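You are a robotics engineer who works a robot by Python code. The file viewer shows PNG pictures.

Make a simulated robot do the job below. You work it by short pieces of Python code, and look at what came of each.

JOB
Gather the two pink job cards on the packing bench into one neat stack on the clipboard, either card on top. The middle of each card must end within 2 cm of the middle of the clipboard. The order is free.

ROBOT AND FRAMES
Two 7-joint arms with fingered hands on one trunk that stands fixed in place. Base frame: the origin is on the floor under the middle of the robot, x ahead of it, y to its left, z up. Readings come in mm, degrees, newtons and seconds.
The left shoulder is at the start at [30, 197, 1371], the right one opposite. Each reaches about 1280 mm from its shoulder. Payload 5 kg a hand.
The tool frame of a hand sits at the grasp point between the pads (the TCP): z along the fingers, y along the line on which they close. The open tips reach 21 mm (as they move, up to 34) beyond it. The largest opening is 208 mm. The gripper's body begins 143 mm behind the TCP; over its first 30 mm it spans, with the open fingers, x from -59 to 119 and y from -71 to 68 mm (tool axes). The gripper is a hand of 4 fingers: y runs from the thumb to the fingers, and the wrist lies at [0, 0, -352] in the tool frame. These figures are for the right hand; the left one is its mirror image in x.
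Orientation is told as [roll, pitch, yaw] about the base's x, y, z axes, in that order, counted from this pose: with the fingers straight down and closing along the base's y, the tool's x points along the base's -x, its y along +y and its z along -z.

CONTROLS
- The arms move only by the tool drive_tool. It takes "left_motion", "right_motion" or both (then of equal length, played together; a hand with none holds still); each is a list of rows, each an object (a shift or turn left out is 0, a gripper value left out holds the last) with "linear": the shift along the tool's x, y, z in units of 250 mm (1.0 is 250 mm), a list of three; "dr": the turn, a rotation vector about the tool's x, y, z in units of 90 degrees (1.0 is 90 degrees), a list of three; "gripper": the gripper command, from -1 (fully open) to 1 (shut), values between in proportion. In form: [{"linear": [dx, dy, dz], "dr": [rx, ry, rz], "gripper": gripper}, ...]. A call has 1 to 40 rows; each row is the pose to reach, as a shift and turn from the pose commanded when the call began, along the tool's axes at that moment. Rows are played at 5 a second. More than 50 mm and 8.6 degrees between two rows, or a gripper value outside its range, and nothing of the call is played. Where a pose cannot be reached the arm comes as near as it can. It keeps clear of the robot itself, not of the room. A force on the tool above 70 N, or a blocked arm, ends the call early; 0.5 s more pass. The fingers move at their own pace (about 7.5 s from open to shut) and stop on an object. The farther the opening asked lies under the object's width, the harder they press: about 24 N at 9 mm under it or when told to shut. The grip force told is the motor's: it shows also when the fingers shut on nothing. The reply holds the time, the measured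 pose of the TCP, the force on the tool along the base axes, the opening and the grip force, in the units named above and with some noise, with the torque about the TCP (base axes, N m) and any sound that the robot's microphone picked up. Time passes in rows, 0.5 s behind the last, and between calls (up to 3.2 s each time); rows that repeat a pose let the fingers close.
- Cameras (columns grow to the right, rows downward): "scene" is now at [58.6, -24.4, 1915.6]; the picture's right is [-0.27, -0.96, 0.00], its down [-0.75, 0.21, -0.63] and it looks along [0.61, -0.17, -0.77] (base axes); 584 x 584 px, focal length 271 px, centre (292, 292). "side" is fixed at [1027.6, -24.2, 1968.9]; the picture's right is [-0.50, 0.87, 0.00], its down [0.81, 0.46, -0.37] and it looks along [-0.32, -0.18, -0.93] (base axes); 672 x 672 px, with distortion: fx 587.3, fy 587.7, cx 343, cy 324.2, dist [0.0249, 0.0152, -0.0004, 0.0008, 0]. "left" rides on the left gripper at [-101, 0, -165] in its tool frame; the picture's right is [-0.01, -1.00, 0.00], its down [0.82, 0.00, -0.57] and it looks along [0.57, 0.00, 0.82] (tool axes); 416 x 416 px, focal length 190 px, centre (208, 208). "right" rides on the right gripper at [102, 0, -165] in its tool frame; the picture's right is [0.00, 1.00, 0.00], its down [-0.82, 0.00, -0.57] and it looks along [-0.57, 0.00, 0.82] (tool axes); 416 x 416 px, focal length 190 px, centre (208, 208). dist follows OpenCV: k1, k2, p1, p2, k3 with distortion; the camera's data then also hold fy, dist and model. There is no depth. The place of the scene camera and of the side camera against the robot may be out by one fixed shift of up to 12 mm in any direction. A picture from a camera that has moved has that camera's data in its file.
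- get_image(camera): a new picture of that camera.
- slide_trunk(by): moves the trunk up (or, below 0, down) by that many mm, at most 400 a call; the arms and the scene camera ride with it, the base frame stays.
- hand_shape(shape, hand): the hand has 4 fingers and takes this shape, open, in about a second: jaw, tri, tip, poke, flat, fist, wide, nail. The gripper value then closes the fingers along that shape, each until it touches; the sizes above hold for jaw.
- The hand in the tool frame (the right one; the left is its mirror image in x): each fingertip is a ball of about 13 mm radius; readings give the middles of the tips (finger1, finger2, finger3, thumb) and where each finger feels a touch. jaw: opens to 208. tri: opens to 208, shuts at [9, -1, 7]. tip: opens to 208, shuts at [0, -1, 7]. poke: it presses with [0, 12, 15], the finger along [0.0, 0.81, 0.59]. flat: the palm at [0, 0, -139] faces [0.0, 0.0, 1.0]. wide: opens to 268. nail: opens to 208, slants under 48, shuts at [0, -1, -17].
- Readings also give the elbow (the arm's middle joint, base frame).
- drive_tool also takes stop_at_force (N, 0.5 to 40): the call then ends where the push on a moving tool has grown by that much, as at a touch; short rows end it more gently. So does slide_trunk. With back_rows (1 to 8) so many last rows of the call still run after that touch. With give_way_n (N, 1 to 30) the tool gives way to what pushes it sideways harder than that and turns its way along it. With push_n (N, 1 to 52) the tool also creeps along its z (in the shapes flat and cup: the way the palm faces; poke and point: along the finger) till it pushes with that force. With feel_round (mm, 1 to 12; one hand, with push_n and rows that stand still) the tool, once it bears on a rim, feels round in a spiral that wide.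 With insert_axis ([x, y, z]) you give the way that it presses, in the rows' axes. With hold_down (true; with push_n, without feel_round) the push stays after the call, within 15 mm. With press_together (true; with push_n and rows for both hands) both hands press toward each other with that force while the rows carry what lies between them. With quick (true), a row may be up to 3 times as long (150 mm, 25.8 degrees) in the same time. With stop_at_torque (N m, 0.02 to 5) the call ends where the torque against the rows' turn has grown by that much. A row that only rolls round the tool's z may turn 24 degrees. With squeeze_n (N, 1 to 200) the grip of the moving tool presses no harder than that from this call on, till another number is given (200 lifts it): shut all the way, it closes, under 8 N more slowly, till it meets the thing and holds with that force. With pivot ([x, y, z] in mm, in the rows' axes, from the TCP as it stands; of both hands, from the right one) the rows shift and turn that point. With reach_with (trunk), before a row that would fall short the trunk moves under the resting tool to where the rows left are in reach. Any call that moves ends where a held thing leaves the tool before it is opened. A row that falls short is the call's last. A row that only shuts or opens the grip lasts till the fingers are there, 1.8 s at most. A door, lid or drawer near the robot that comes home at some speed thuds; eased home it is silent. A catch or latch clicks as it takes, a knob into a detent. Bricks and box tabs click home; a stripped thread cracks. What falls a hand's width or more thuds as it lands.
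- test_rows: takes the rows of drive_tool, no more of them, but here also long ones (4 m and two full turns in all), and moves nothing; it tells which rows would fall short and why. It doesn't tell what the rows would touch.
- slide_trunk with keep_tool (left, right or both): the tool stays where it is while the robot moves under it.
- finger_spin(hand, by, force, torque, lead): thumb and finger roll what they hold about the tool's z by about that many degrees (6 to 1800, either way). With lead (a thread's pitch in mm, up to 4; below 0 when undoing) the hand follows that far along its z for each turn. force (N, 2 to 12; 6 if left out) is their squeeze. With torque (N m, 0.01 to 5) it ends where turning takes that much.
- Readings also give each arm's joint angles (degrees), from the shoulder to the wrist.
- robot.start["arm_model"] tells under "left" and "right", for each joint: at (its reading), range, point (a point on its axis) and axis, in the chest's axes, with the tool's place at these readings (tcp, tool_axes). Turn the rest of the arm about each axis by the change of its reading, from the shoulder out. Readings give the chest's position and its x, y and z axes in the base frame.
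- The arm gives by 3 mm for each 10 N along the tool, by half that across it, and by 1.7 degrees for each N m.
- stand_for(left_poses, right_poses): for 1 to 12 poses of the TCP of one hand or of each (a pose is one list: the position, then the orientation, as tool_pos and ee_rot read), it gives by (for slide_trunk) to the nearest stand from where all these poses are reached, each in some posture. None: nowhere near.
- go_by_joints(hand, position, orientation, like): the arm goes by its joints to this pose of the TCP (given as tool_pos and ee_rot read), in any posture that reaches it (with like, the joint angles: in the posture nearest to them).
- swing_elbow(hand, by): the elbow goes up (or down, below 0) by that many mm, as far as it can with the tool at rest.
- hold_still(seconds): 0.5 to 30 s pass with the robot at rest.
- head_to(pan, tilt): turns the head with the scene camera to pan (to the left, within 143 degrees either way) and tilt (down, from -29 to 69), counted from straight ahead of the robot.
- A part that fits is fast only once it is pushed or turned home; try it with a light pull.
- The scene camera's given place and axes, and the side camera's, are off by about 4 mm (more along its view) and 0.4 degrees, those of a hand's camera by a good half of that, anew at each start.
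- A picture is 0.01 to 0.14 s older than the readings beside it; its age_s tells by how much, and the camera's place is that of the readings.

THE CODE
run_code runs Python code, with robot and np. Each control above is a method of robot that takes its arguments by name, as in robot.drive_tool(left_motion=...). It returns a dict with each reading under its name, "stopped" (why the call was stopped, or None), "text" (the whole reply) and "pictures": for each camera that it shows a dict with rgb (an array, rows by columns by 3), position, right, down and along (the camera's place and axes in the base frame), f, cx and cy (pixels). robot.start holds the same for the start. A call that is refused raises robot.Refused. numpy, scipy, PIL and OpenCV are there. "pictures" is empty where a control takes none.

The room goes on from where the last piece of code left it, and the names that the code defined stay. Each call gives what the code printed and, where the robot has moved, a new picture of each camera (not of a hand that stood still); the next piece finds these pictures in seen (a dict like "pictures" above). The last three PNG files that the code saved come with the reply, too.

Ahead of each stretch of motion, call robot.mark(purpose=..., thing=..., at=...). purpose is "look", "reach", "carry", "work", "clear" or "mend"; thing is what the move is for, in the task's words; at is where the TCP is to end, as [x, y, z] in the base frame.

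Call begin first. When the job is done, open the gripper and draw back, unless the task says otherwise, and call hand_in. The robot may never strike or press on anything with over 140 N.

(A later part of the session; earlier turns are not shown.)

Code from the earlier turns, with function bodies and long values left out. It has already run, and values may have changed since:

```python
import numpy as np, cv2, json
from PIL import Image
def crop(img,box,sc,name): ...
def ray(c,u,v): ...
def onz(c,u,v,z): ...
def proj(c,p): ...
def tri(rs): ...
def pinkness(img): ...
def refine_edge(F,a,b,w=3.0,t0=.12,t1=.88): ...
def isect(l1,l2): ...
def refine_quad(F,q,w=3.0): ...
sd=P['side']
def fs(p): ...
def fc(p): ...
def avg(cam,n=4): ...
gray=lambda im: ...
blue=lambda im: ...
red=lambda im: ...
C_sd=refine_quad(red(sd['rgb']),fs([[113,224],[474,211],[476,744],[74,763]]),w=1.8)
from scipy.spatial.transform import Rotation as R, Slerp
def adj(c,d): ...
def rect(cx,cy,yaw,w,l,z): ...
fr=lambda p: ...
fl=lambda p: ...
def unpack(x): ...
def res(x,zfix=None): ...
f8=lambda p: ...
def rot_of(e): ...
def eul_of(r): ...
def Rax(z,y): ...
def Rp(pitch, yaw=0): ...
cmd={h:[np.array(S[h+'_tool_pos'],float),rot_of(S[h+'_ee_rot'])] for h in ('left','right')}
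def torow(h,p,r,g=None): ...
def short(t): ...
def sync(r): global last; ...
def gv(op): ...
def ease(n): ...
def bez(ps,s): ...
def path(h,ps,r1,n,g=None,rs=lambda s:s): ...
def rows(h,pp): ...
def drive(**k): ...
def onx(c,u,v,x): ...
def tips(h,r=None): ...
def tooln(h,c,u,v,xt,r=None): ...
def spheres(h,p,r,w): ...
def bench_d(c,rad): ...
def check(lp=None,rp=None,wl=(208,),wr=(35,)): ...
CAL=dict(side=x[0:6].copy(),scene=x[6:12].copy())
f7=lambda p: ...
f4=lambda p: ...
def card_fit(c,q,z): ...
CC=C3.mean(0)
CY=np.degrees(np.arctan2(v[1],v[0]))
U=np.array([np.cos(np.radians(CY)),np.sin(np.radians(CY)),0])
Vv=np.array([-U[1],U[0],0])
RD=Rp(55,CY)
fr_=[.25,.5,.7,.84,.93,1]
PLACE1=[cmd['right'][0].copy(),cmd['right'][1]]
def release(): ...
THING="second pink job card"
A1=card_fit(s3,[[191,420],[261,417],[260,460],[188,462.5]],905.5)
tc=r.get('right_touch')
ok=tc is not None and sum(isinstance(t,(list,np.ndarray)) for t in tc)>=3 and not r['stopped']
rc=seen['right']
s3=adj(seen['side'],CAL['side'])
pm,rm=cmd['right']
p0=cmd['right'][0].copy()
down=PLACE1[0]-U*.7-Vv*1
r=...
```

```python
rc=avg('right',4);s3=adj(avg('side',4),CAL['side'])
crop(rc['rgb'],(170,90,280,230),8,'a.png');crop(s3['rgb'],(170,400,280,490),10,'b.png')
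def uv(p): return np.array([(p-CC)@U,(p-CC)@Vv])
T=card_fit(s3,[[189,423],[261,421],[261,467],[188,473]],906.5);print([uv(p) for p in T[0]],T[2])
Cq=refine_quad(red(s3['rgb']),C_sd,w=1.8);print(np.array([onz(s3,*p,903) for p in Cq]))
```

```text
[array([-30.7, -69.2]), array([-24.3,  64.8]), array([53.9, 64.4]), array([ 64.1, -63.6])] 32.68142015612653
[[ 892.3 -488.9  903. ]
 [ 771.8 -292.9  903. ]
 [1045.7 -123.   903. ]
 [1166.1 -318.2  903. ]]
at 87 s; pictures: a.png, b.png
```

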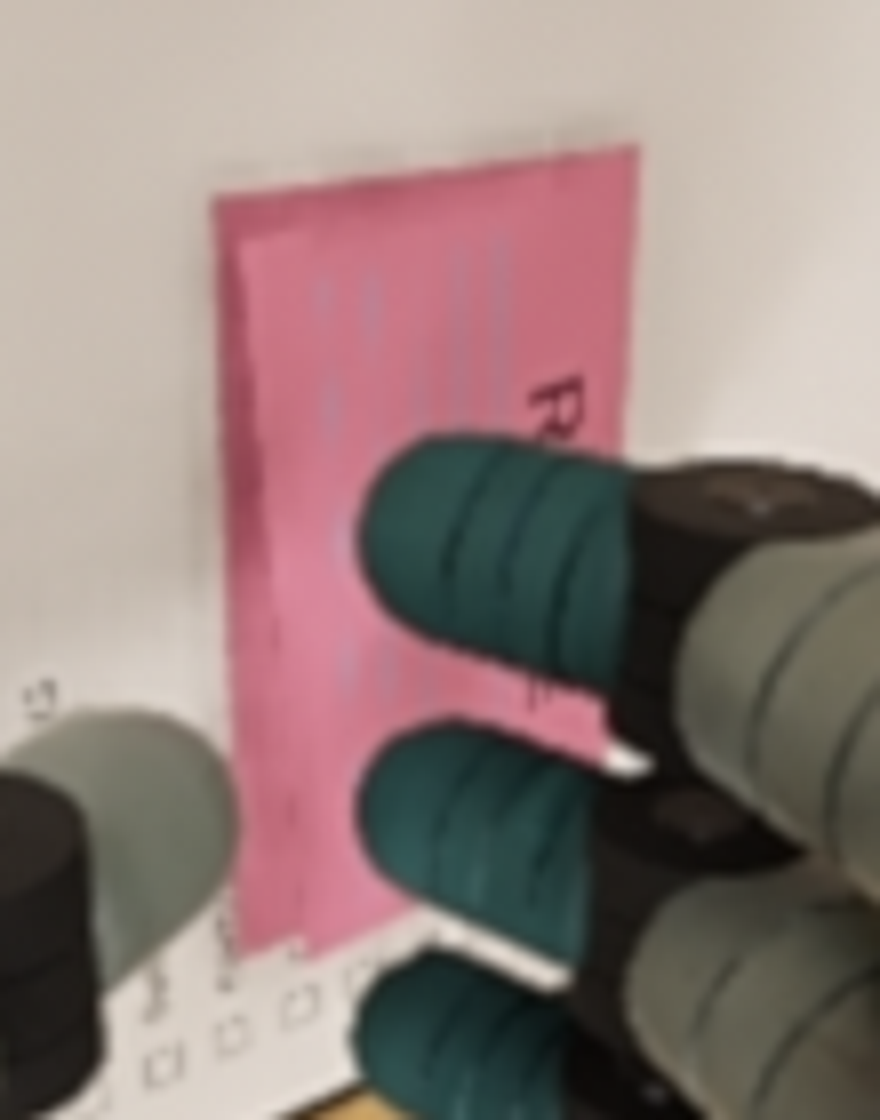

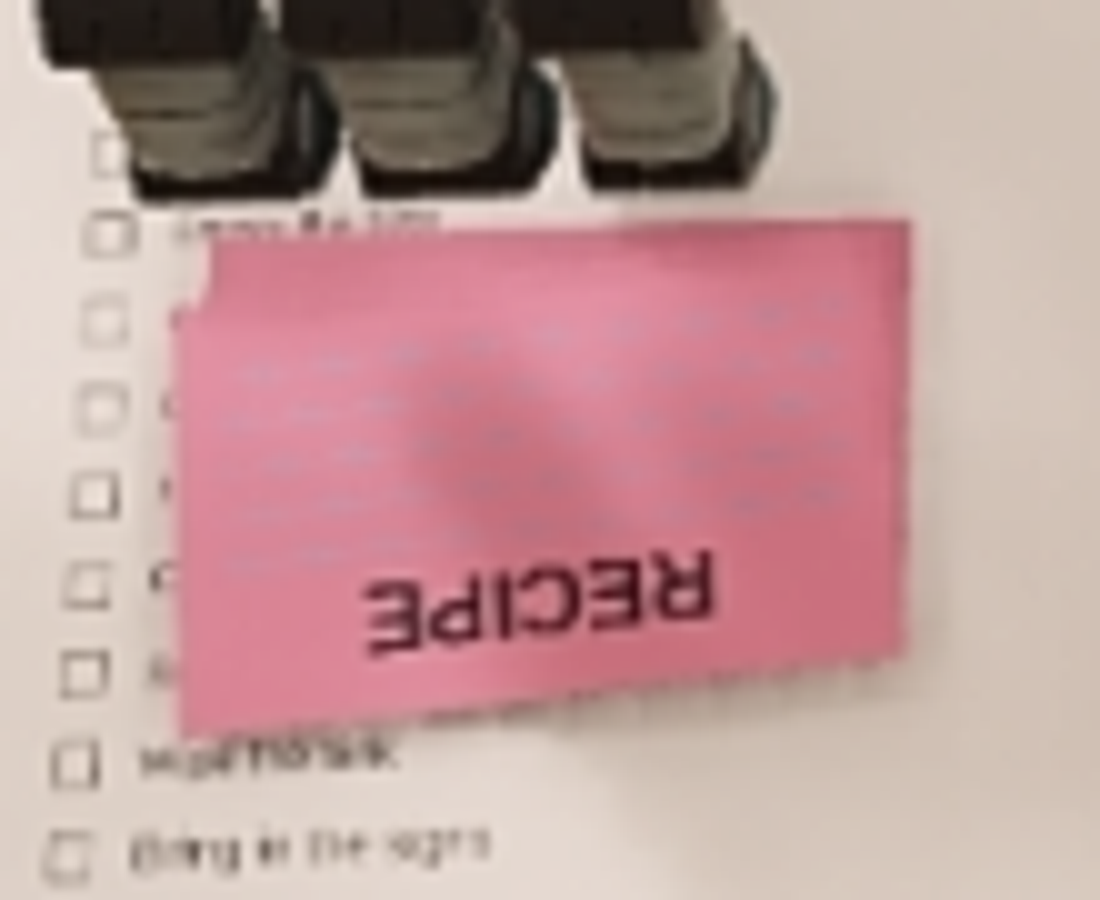

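```python
f10=lambda p: np.array(p)/10+[170,400];f8r=lambda p: np.array(p)/8+[170,90]
for n,a,b in (('low nearL',(913,218),(212,195)),('low nearR',(213,238),(241,958)),('top nearR',(178,310),(307,965)),('top farL',(908,657),(641,145))):
    p,e=tri([ray(s3,*f10(a)),ray(rc,*f8r(b))]);print(n,uv(p),p[2],e,uv(onz(s3,*f10(a),906)),uv(onz(rc,*f8r(b),906)))
print('pouch',[onz(s3,*p,905) for p in ((221,242),(174,307),(142,347),(92,423))])
RW=Rp(93,CY);tipW=np.array([0,147,-12.])
st=CC+U*82;st[2]=905+11
pW=st-RW.apply(tipW);hovW=pW+[0,0,50];print(pW,'thumb',pW+RW.apply([0,-149,-14]),pW+RW.apply([0,-149,-14])-U*36)
p0=cmd['right'][0].copy();N=16
rp=path('right',[p0+[0,0,35],hovW+[0,0,40],hovW],RW,N)
ws=[14+194*np.clip((i-3)/(N-5),0,1) for i in range(N)]
rp=[(p,r_,gv(w)) for (p,r_,g),w in zip(rp,ws)]
print([round(bench_d(*spheres('right',rp[max(0,i-2)][0],rp[max(0,i-2)][1],ws[i]))) for i in range(N)])
check(None,rp,wr=(14,208));rr=rows('right',rp)
print(robot.test_rows(right_motion=rr+[torow('right',pW,RW),torow('right',pW-U*36,RW)])['text'])
```

```text
low nearL [-24.3  66.7] 905.9115794219118 [np.float64(1.7153325094590148), np.float64(1.7153325094589953)] [-24.4  65. ] [-24.4  68.5]
low nearR [-24.9 -60.9] 904.8619453777618 [np.float64(1.8572894818717056), np.float64(1.8572894818718158)] [-25.8 -62.2] [-25. -58.]
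top nearR [-11.7 -66.2] 907.4416005296472 [np.float64(1.4568409104056674), np.float64(1.456840910405733)] [-12.9 -67.8] [-10.3 -65.9]
top farL [54.4 66.9] 908.5670242873657 [np.float64(1.304858078778103), np.float64(1.304858078778105)] [54.  65.2] [57.  67.7]
pouch [array([ 641. , -536.3,  905. ]), array([ 807. , -535.3,  905. ]), array([ 905. , -539.7,  905. ]), array([1067.4, -530. ,  905. ])]
[ 913.4 -340.3  911.7] thumb [ 787.7 -418.5  933.5] [ 757.1 -437.5  933.5]
[33, 33, 33, 36, 36, 38, 41, 44, 48, 50, 52, 53, 52, 52, 49, 41]
hands [398 397 396 394 392 390 388 386 385 383 381 379 377 376 375 375] 
left-bench [160 160 160 160 160 160 160 160 160 160 160 160 160 160 160 160] 
right-bench [-15 -14 -10  -1   9  20  30  38  44  49  51  51  49  41  35  34]
right rows 16 max step 5.7 3.7
every row is in reach
right fingertips at the last pose, as now bent (base frame): [[879.0, -318.0, 904.0], [898.0, -349.0, 903.0], [918.0, -381.0, 904.0], [863.0, -371.0, 908.0]]
at 87 s; pictures: scene, side
```

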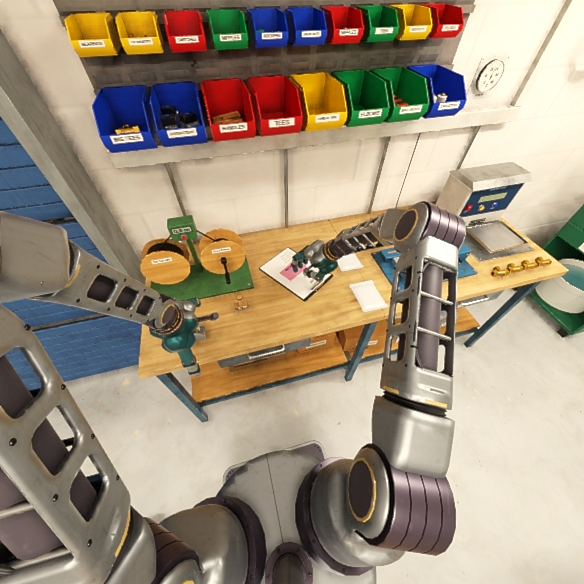

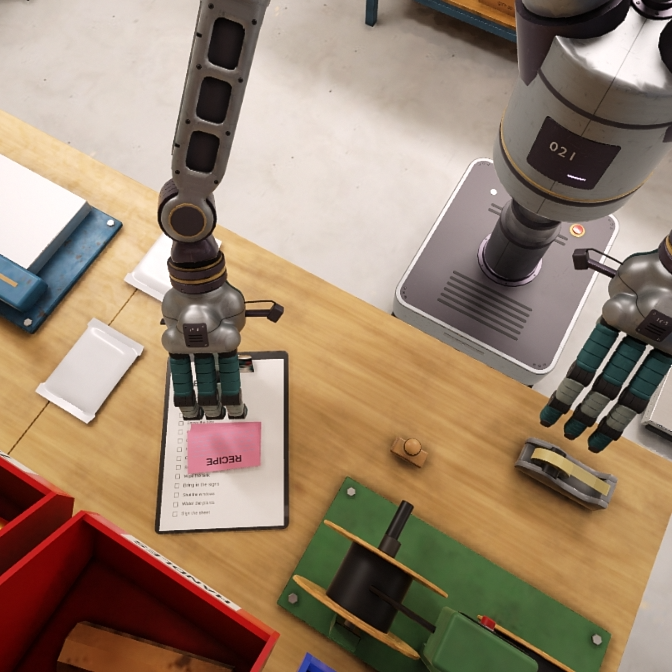

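```python
robot.mark(purpose="mend",thing="stack of pink job cards",at=pW.tolist())
r=drive(right_motion=rr)
if not r['stopped']:
    r=robot.hand_shape(shape='wide',hand='right');sync(r);print(r['text'])
    print([(uv(p),p[2].round(1)) for p in tips('right')])
```

```text
time_s: 91.8
left_tool_pos: [608.9, 181.3, 1082.9]
left_ee_rot: [19.9, -0.1, -90.0]
left_ft_force: [0.1, -0.8, -0.4]
left_ft_torque: [-0.03, -0.02, 0.02]
left_opening: 207.2
left_grasp_force: 0.0
left_shape: jaw
left_fingertips: [[-37.1, 116.7, 7.8], [0.3, 115.7, 7.9], [37.0, 117.3, 9.0], [0.5, -119.7, 5.4]]
left_joint angles: [-36.2, 28.5, -37.4, 131.9, -33.9, 6.6, 34.8]
left_elbow: [253.6, 212.4, 1797.3]
right_tool_pos: [914.2, -339.4, 963.2]
right_ee_rot: [-3.0, 0.2, -58.2]
right_ft_force: [-0.5, 0.1, 0.6]
right_ft_torque: [-0.03, 0.02, 0.02]
right_opening: 195.1
right_grasp_force: 0.0
right_shape: jaw
right_fingertips: [[37.0, 111.1, 9.1], [0.1, 115.7, 8.6], [-36.8, 115.6, 8.7], [0.5, -114.7, 5.6]]
right_joint angles: [1.3, 75.7, -28.7, 34.0, 6.6, 71.5, -42.3]
right_elbow: [499.8, -254.4, 1437.4]
right joints allow a turn about the tool's z of: [220.0, -140.0]
trunk travel left (down, up): [-223.0, 267.0]
chest position: [7.2, -0.7, 1368.2]
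chest axes: [[1.0, 0.0, -0.0045], [0.0, 1.0, 0.0004], [0.0045, -0.0004, 1.0]]
head pan, tilt: [-15.4, 50.5]
stops so far: 1, the hardest at 74 N
time_s: 92.8
left_tool_pos: [609.0, 181.3, 1082.9]
left_ee_rot: [19.9, -0.1, -90.0]
left_ft_force: [0.5, -0.2, -0.4]
left_ft_torque: [0.0, -0.01, -0.01]
left_opening: 207.2
left_grasp_force: 0.1
left_shape: jaw
left_fingertips: [[-37.1, 116.7, 7.8], [0.3, 115.7, 7.9], [37.0, 117.3, 9.0], [0.5, -119.7, 5.4]]
left_joint angles: [-36.2, 28.5, -37.4, 131.9, -33.9, 6.6, 34.8]
left_elbow: [253.6, 212.4, 1797.3]
right_tool_pos: [914.3, -339.6, 963.3]
right_ee_rot: [-3.0, 0.2, -58.2]
right_ft_force: [0.3, -0.1, -0.5]
right_ft_torque: [-0.03, -0.02, 0.01]
right_opening: 263.7
right_grasp_force: 0.0
right_shape: wide
right_fingertips: [[37.0, 147.1, -10.4], [0.1, 147.4, -11.0], [-36.4, 147.3, -10.2], [0.0, -150.2, -17.2]]
right_joint angles: [1.3, 75.7, -28.7, 33.9, 6.6, 71.5, -42.3]
right_elbow: [501.2, -253.5, 1434.5]
trunk travel left (down, up): [-223.0, 267.0]
chest position: [7.3, -0.7, 1368.1]
chest axes: [[1.0, 0.0, -0.0046], [0.0, 1.0, 0.0004], [0.0046, -0.0004, 1.0]]
head pan, tilt: [-15.4, 50.5]
stops so far: 1, the hardest at 74 N
[(array([83.2, 36.9]), np.float64(966.1)), (array([83.5, -0. ]), np.float64(966.6)), (array([ 83.3, -36.5]), np.float64(965.6)), (array([-213.4,    0.3]), np.float64(988.3))]
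at 93 s; pictures: scene, right, side
```

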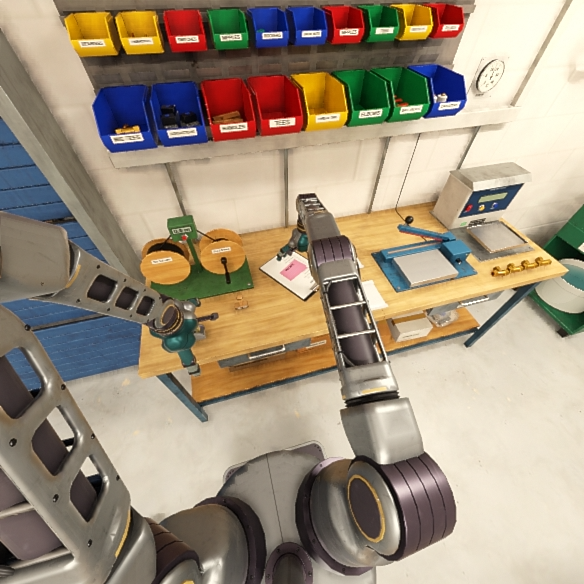

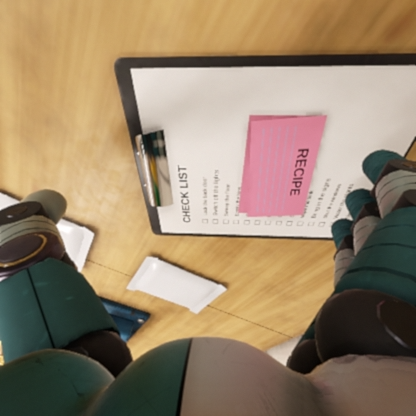

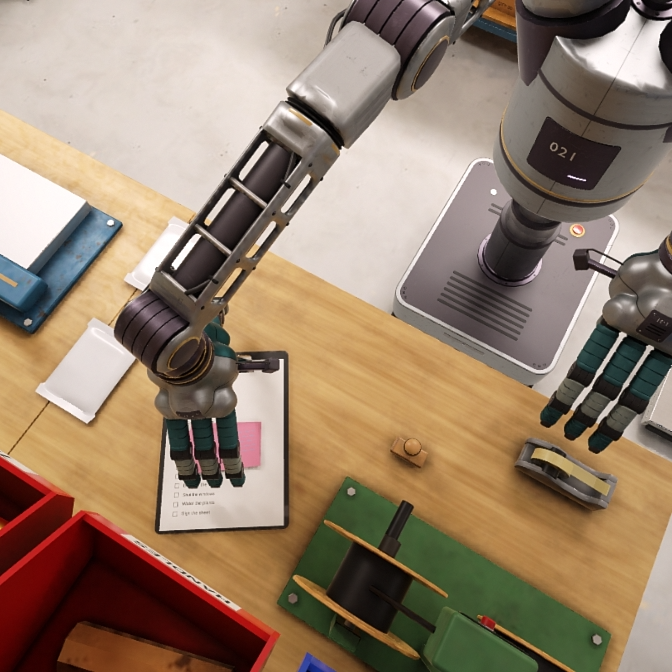

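```python
RW=Rp(91,CY);tipW=np.array([0,147.3,-10.5])
st=CC+U*80;st[2]=916
pW=st-RW.apply(tipW);p0,r0=cmd['right'];sl=Slerp([0,1],R.concatenate([r0,RW]))
a=pW+[0,0,4]
rp=[(p0+(a-p0)*s,sl(min(1,s*1.3)),None) for s in np.arange(1,11)/10]+[(a-[0,0,d],RW,None) for d in (1.5,2.5,3.5,4.5,5.5,6.5,7.5)]
r=drive(right_motion=rows('right',rp),stop_at_force=2)
print([(uv(p),p[2].round(1)) for p in tips('right')])
```

```text
right rows 17 max step 5.1 0.3
time_s: 96.4
left_tool_pos: [609.0, 181.4, 1082.9]
left_ee_rot: [19.9, -0.1, -90.0]
left_ft_force: [0.0, -0.6, 0.0]
left_ft_torque: [0.0, -0.02, 0.01]
left_opening: 207.2
left_grasp_force: 0.0
left_shape: jaw
left_fingertips: [[-37.1, 116.7, 7.8], [0.3, 115.7, 7.9], [37.0, 117.3, 9.0], [0.5, -119.7, 5.4]]
left_joint angles: [-36.2, 28.5, -37.4, 131.8, -33.9, 6.6, 34.8]
left_elbow: [253.6, 212.4, 1797.3]
right_tool_pos: [911.4, -341.9, 907.9]
right_ee_rot: [-0.9, 0.2, -58.3]
right_ft_force: [0.0, -0.6, 0.6]
right_ft_torque: [0.01, -0.09, 0.02]
right_opening: 267.3
right_grasp_force: 0.1
right_shape: wide
right_fingertips: [[36.3, 147.8, -11.1], [-0.5, 148.3, -11.6], [-37.2, 148.6, -10.9], [0.0, -150.2, -17.2]]
right_joint angles: [2.6, 76.9, -27.4, 38.0, 7.0, 64.3, -43.3]
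right_elbow: [504.9, -261.0, 1422.4]
right joints allow a turn about the tool's z of: [220.0, -140.0]
trunk travel left (down, up): [-223.0, 267.0]
chest position: [7.2, -0.7, 1368.1]
chest axes: [[1.0, 0.0, -0.0045], [0.0, 1.0, 0.0004], [0.0045, -0.0004, 1.0]]
head pan, tilt: [-15.4, 50.5]
stops so far: 1, the hardest at 74 N
stopped in row 15 (right hand): the force on the tool changed by as much as was asked; the commanded pose now lies on the row's line, as far along as the tool got
[(array([80.1, 35.5]), np.float64(916.8)), (array([80.5, -1.3]), np.float64(917.2)), (array([ 80.7, -38. ]), np.float64(916.3)), (array([-217.8,    0.1]), np.float64(927.5))]
at 96 s; pictures: scene, right, side
```

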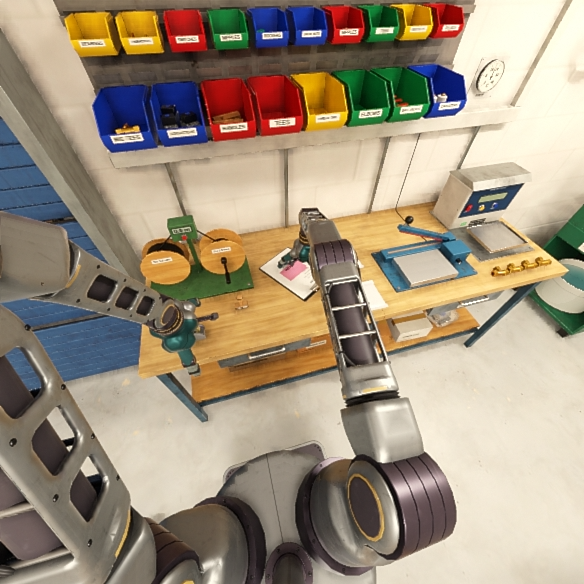

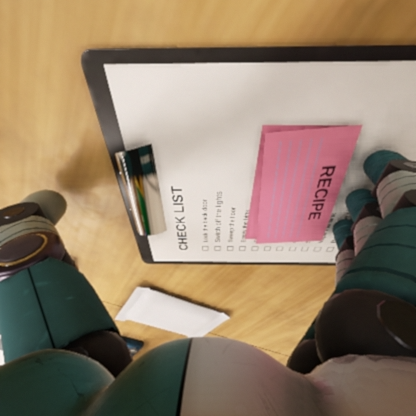

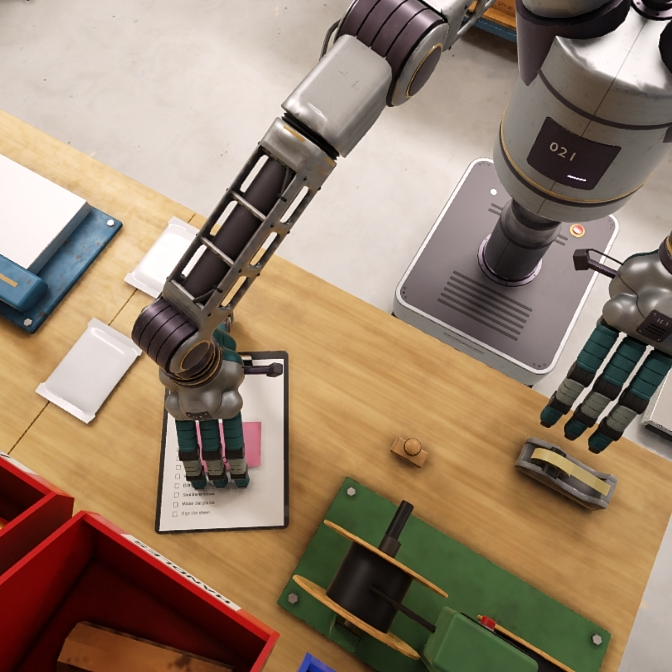

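```python
p0=cmd['right'][0].copy();cmd['right'][1]=RW
tgt=p0-U*31+[0,0,.6]
robot.mark(purpose="mend",thing="stack of pink job cards",at=tgt.tolist())
r=drive(right_motion=rows('right',path('right',[p0+[0,0,1],tgt],RW,14)),stop_at_force=5)
print([(uv(p),p[2].round(1)) for p in tips('right')])
```

```text
right rows 14 max step 4.5 0
time_s: 99.7
left_tool_pos: [609.0, 181.2, 1082.9]
left_ee_rot: [19.9, -0.1, -90.0]
left_ft_force: [-0.1, -0.2, -0.3]
left_ft_torque: [-0.02, -0.03, -0.01]
left_opening: 207.2
left_grasp_force: 0.0
left_shape: jaw
left_fingertips: [[-37.1, 116.7, 7.8], [0.3, 115.7, 7.9], [37.0, 117.3, 9.0], [0.5, -119.7, 5.4]]
left_joint angles: [-36.2, 28.5, -37.4, 131.8, -33.9, 6.6, 34.8]
left_elbow: [253.6, 212.4, 1797.3]
right_tool_pos: [883.5, -357.5, 908.2]
right_ee_rot: [-1.1, 0.2, -58.2]
right_ft_force: [0.2, 0.4, 1.1]
right_ft_torque: [-0.01, 0.01, 0.01]
right_opening: 267.3
right_grasp_force: 0.1
right_shape: wide
right_fingertips: [[36.3, 147.8, -11.1], [-0.5, 148.3, -11.6], [-37.4, 149.0, -10.8], [0.0, -150.2, -17.2]]
right_joint angles: [1.7, 72.1, -27.4, 48.3, 6.6, 58.9, -45.0]
right_elbow: [495.9, -270.1, 1462.2]
right joints allow a turn about the tool's z of: [230.0, -140.0]
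trunk travel left (down, up): [-223.0, 267.0]
chest position: [7.2, -0.8, 1368.1]
chest axes: [[1.0, 0.0, -0.0045], [0.0, 1.0, 0.0005], [0.0045, -0.0005, 1.0]]
head pan, tilt: [-15.4, 50.5]
stops so far: 1, the hardest at 74 N
[(array([48.2, 37.2]), np.float64(916.6)), (array([48.6,  0.4]), np.float64(916.9)), (array([ 49.3, -36.5]), np.float64(916.0)), (array([-249.7,    1.3]), np.float64(928.3))]
at 100 s; pictures: scene, right, side
```

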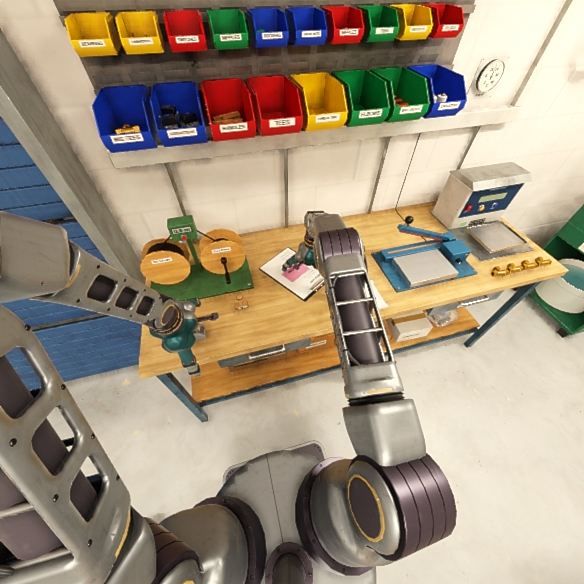

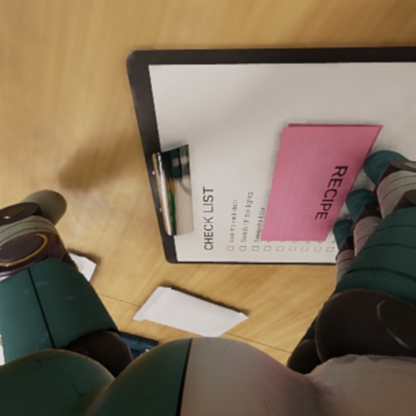

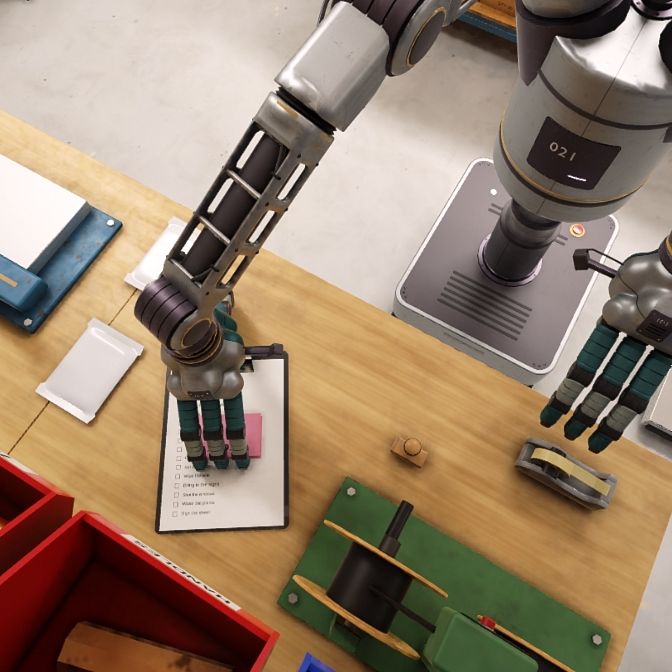

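```python
rc=avg('right',4);s3=adj(seen['side'],CAL['side'])
crop(rc['rgb'],(245,105,400,260),7,'a.png');crop(s3['rgb'],(170,395,280,485),10,'b.png')
T=card_fit(rc,[[263,240],[283,124],[383,125],[326,241]],907.5);print([uv(p) for p in T[0]],uv(T[1]),T[2])
```

```text
[array([-38.4, -62. ]), array([-38.9,  69.9]), array([41.5, 68.7]), array([ 39.6, -61.1])] [1.  3.9] 31.585799061670585
at 100 s; pictures: a.png, b.png
```

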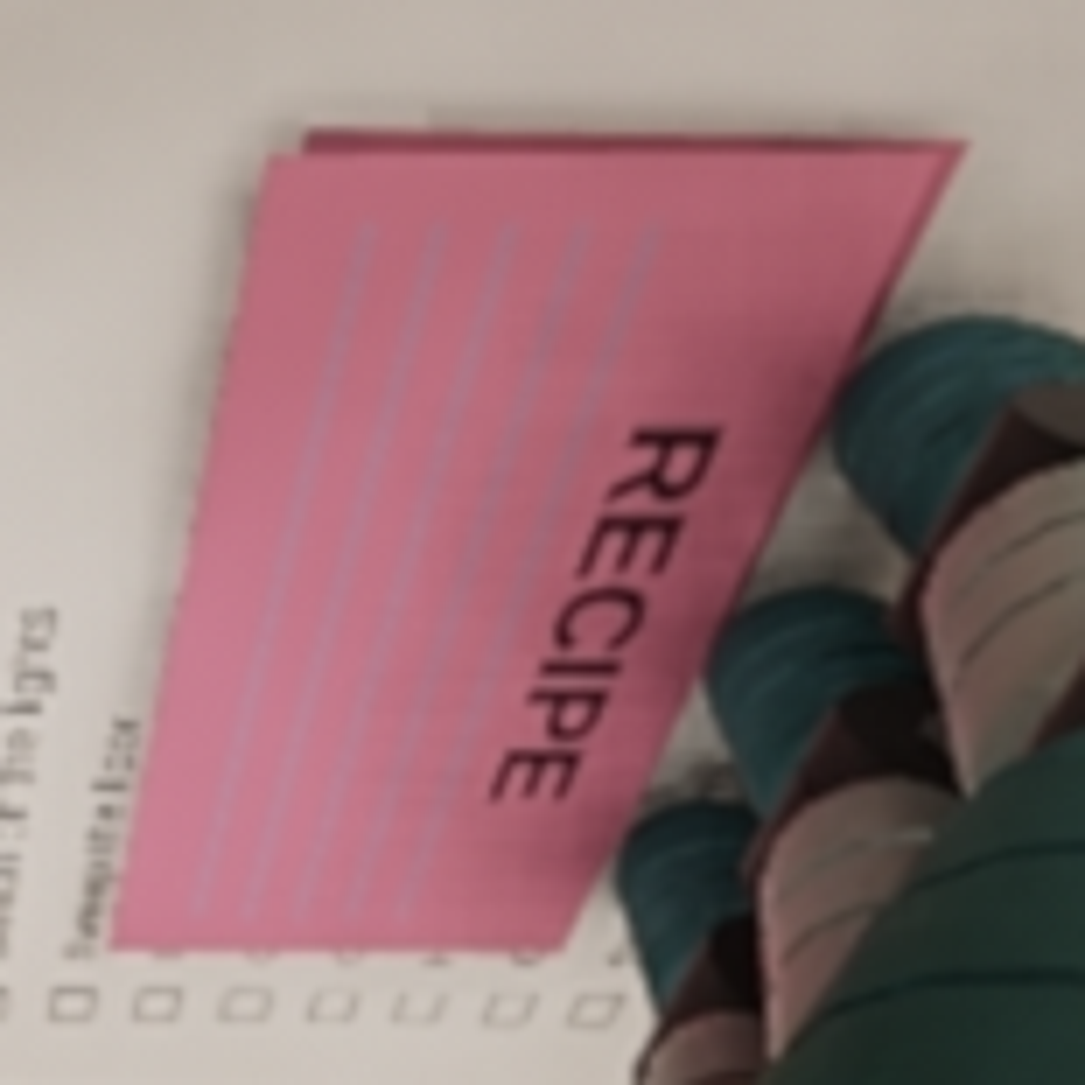

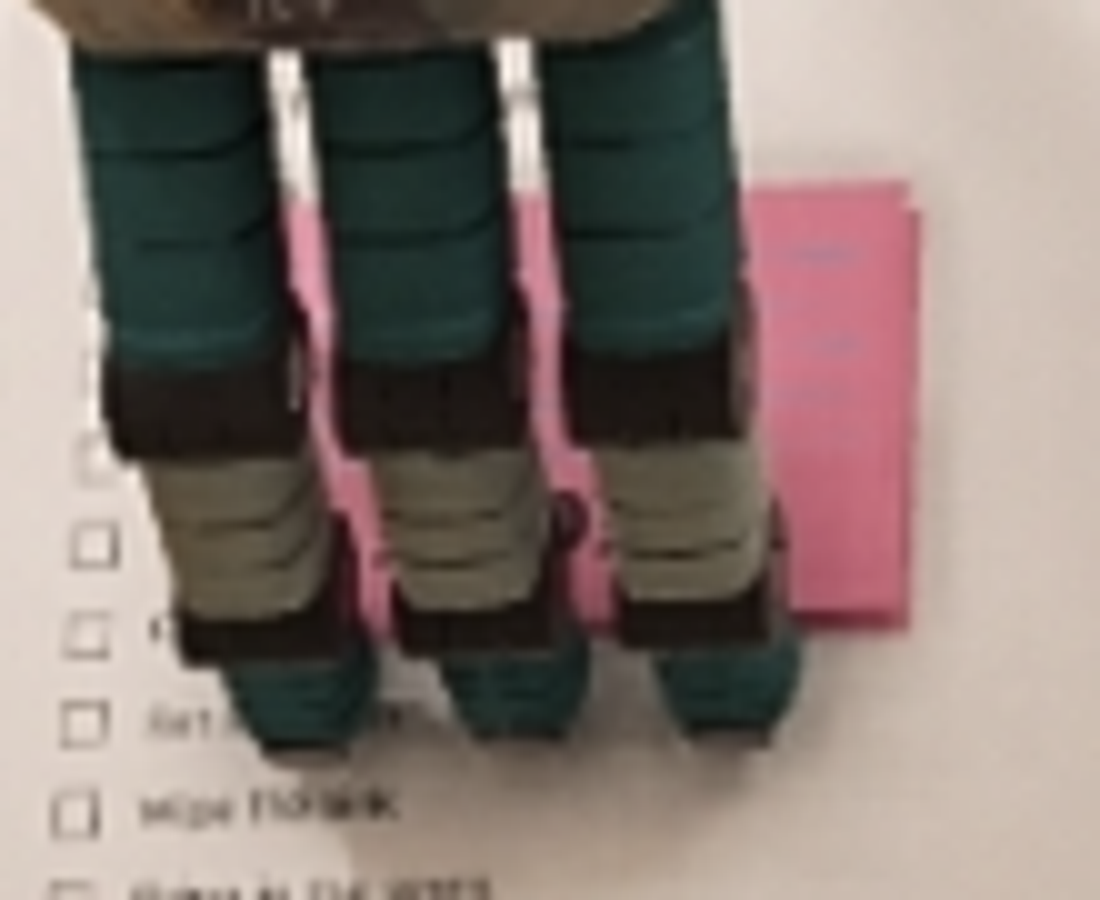

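```python
p0=cmd['right'][0].copy();tgt=np.array([650,-450,1110.])
rp=[(p0+U*2+[0,0,2],RW,None),(p0+U*4+[0,0,8],RW,None),(p0+U*4+[0,0,20],RW,None)]
a0=rp[-1][0]
for s in np.sin(np.pi/2*np.arange(1,15)/14): rp.append((bez([a0,a0+[0,0,70],tgt+[90,30,0],tgt],s),RW,None))
check(None,rp,wr=(268,));rr=rows('right',rp);t=robot.test_rows(right_motion=rr);print(t['text'])
if t['text'].startswith('every'):
    robot.mark(purpose="clear",thing="stack of pink job cards",at=tgt.tolist())
    r=drive(right_motion=rr)
```

```text
hands [385 384 384 384 387 382 375 371 369 370 373 376 379 382 384 385 385] 
left-bench [162 162 162 162 162 162 162 162 162 162 162 162 162 162 162 162 162] 
right-bench [-14  -8   4  29  55  81 106 128 146 161 171 178 182 184 185 185 185]
right rows 17 max step 37.2 0.2
every row is in reach
right fingertips at the last pose, as now bent (base frame): [[757.0, -340.0, 1119.0], [776.0, -372.0, 1119.0], [797.0, -403.0, 1119.0], [524.0, -529.0, 1131.0]]
time_s: 104.2
left_tool_pos: [609.0, 180.9, 1082.9]
left_ee_rot: [19.9, -0.1, -90.0]
left_ft_force: [0.1, 0.6, 0.4]
left_ft_torque: [-0.01, 0.0, -0.03]
left_opening: 207.2
left_grasp_force: 0.0
left_shape: jaw
left_fingertips: [[-37.1, 116.7, 7.8], [0.3, 115.7, 7.9], [37.0, 117.3, 9.0], [0.5, -119.7, 5.4]]
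left_joint angles: [-36.0, 28.6, -37.2, 131.7, -33.8, 6.6, 34.8]
left_elbow: [253.9, 213.9, 1796.2]
right_tool_pos: [651.0, -450.6, 1112.1]
right_ee_rot: [-1.1, -0.2, -58.1]
right_ft_force: [-0.2, 0.2, -0.3]
right_ft_torque: [-0.04, -0.04, 0.0]
right_opening: 267.3
right_grasp_force: 0.1
right_shape: wide
right_fingertips: [[36.3, 147.8, -11.1], [-0.5, 148.3, -11.6], [-37.4, 149.0, -10.8], [0.0, -150.2, -17.2]]
right_joint angles: [-7.1, 32.9, -34.5, 96.8, -2.2, 47.8, -52.1]
right_elbow: [319.6, -318.4, 1733.3]
right joints allow a turn about the tool's z of: [270.0, -140.0]
trunk travel left (down, up): [-223.0, 267.0]
chest position: [4.3, 0.1, 1368.5]
chest axes: [[1.0, 0.0, -0.0038], [0.0, 1.0, 0.0009], [0.0038, -0.0009, 1.0]]
head pan, tilt: [-15.4, 50.5]
stops so far: 1, the hardest at 74 N
at 104 s; pictures: scene, right, side
```

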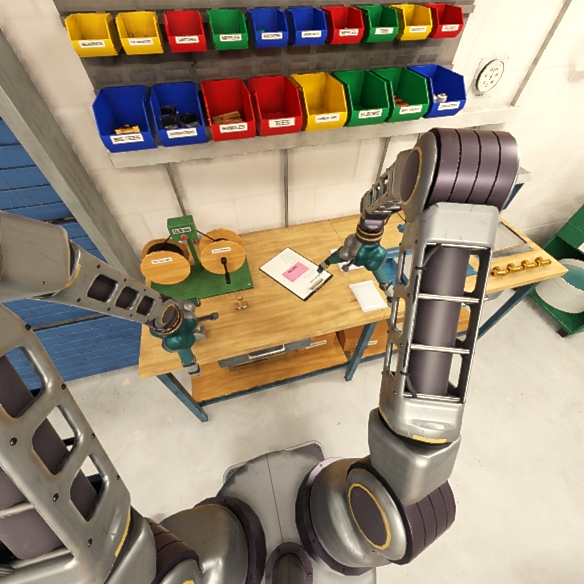

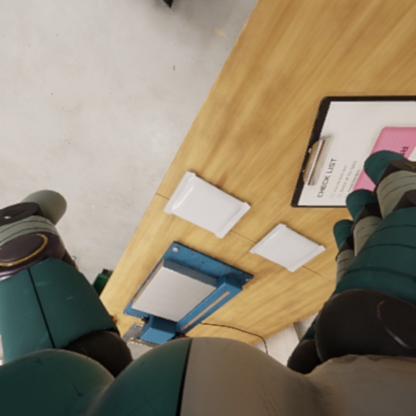

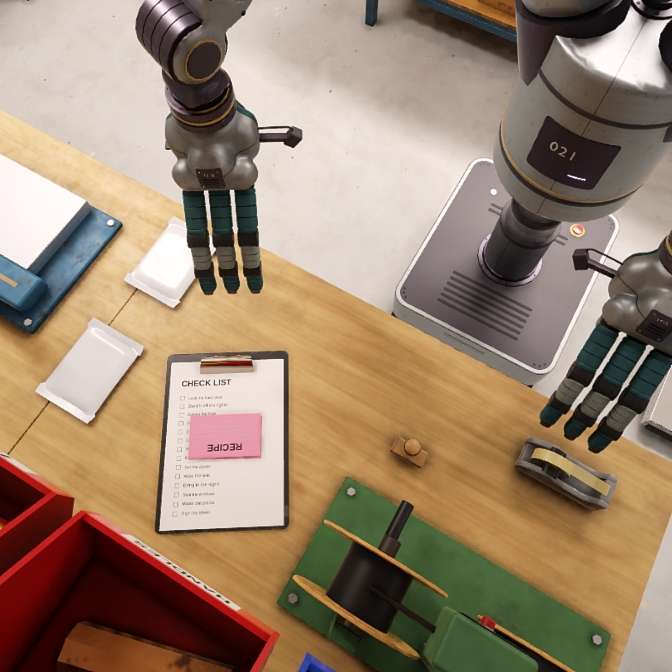

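```python
s3=adj(avg('side',4),CAL['side'])
Cq=refine_quad(red(s3['rgb']),C_sd,w=1.8);Cn=np.array([onz(s3,*p,904) for p in Cq]).mean(0);print('clipboard',uv(Cn))
T=card_fit(s3,[[191,416],[262,413],[261,457.5],[189,460]],907);print([uv(p) for p in T[0]],uv(T[1])-uv(Cn),T[2]-CY)
crop(s3['rgb'],(140,335,305,545),5,'a.png')
Image.fromarray(np.clip(np.abs(s3['rgb'].astype(int)-sd['rgb'].astype(int))*3,0,255).astype(np.uint8)).save('b.png')
```

```text
clipboard [0.2 0.2]
[array([-40.7, -64.2]), array([-39.9,  66.8]), array([40.3, 65. ]), array([ 38.2, -63.9])] [-0.8  0.7] -0.6521546687927113
at 104 s; pictures: a.png, b.png
```

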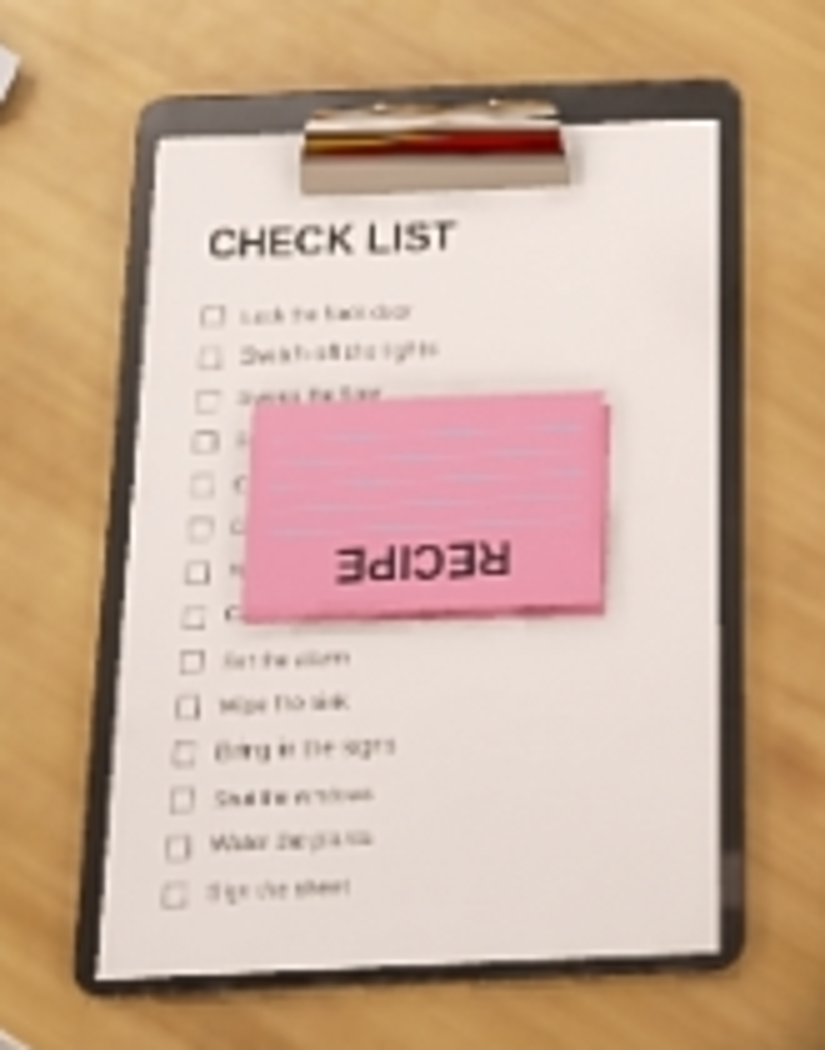

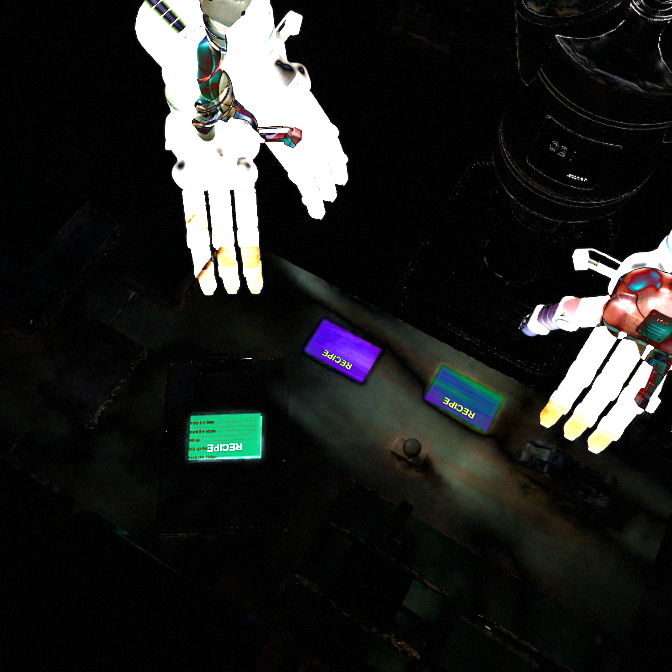

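Request:
hand_in()

```text
Handed in.
```

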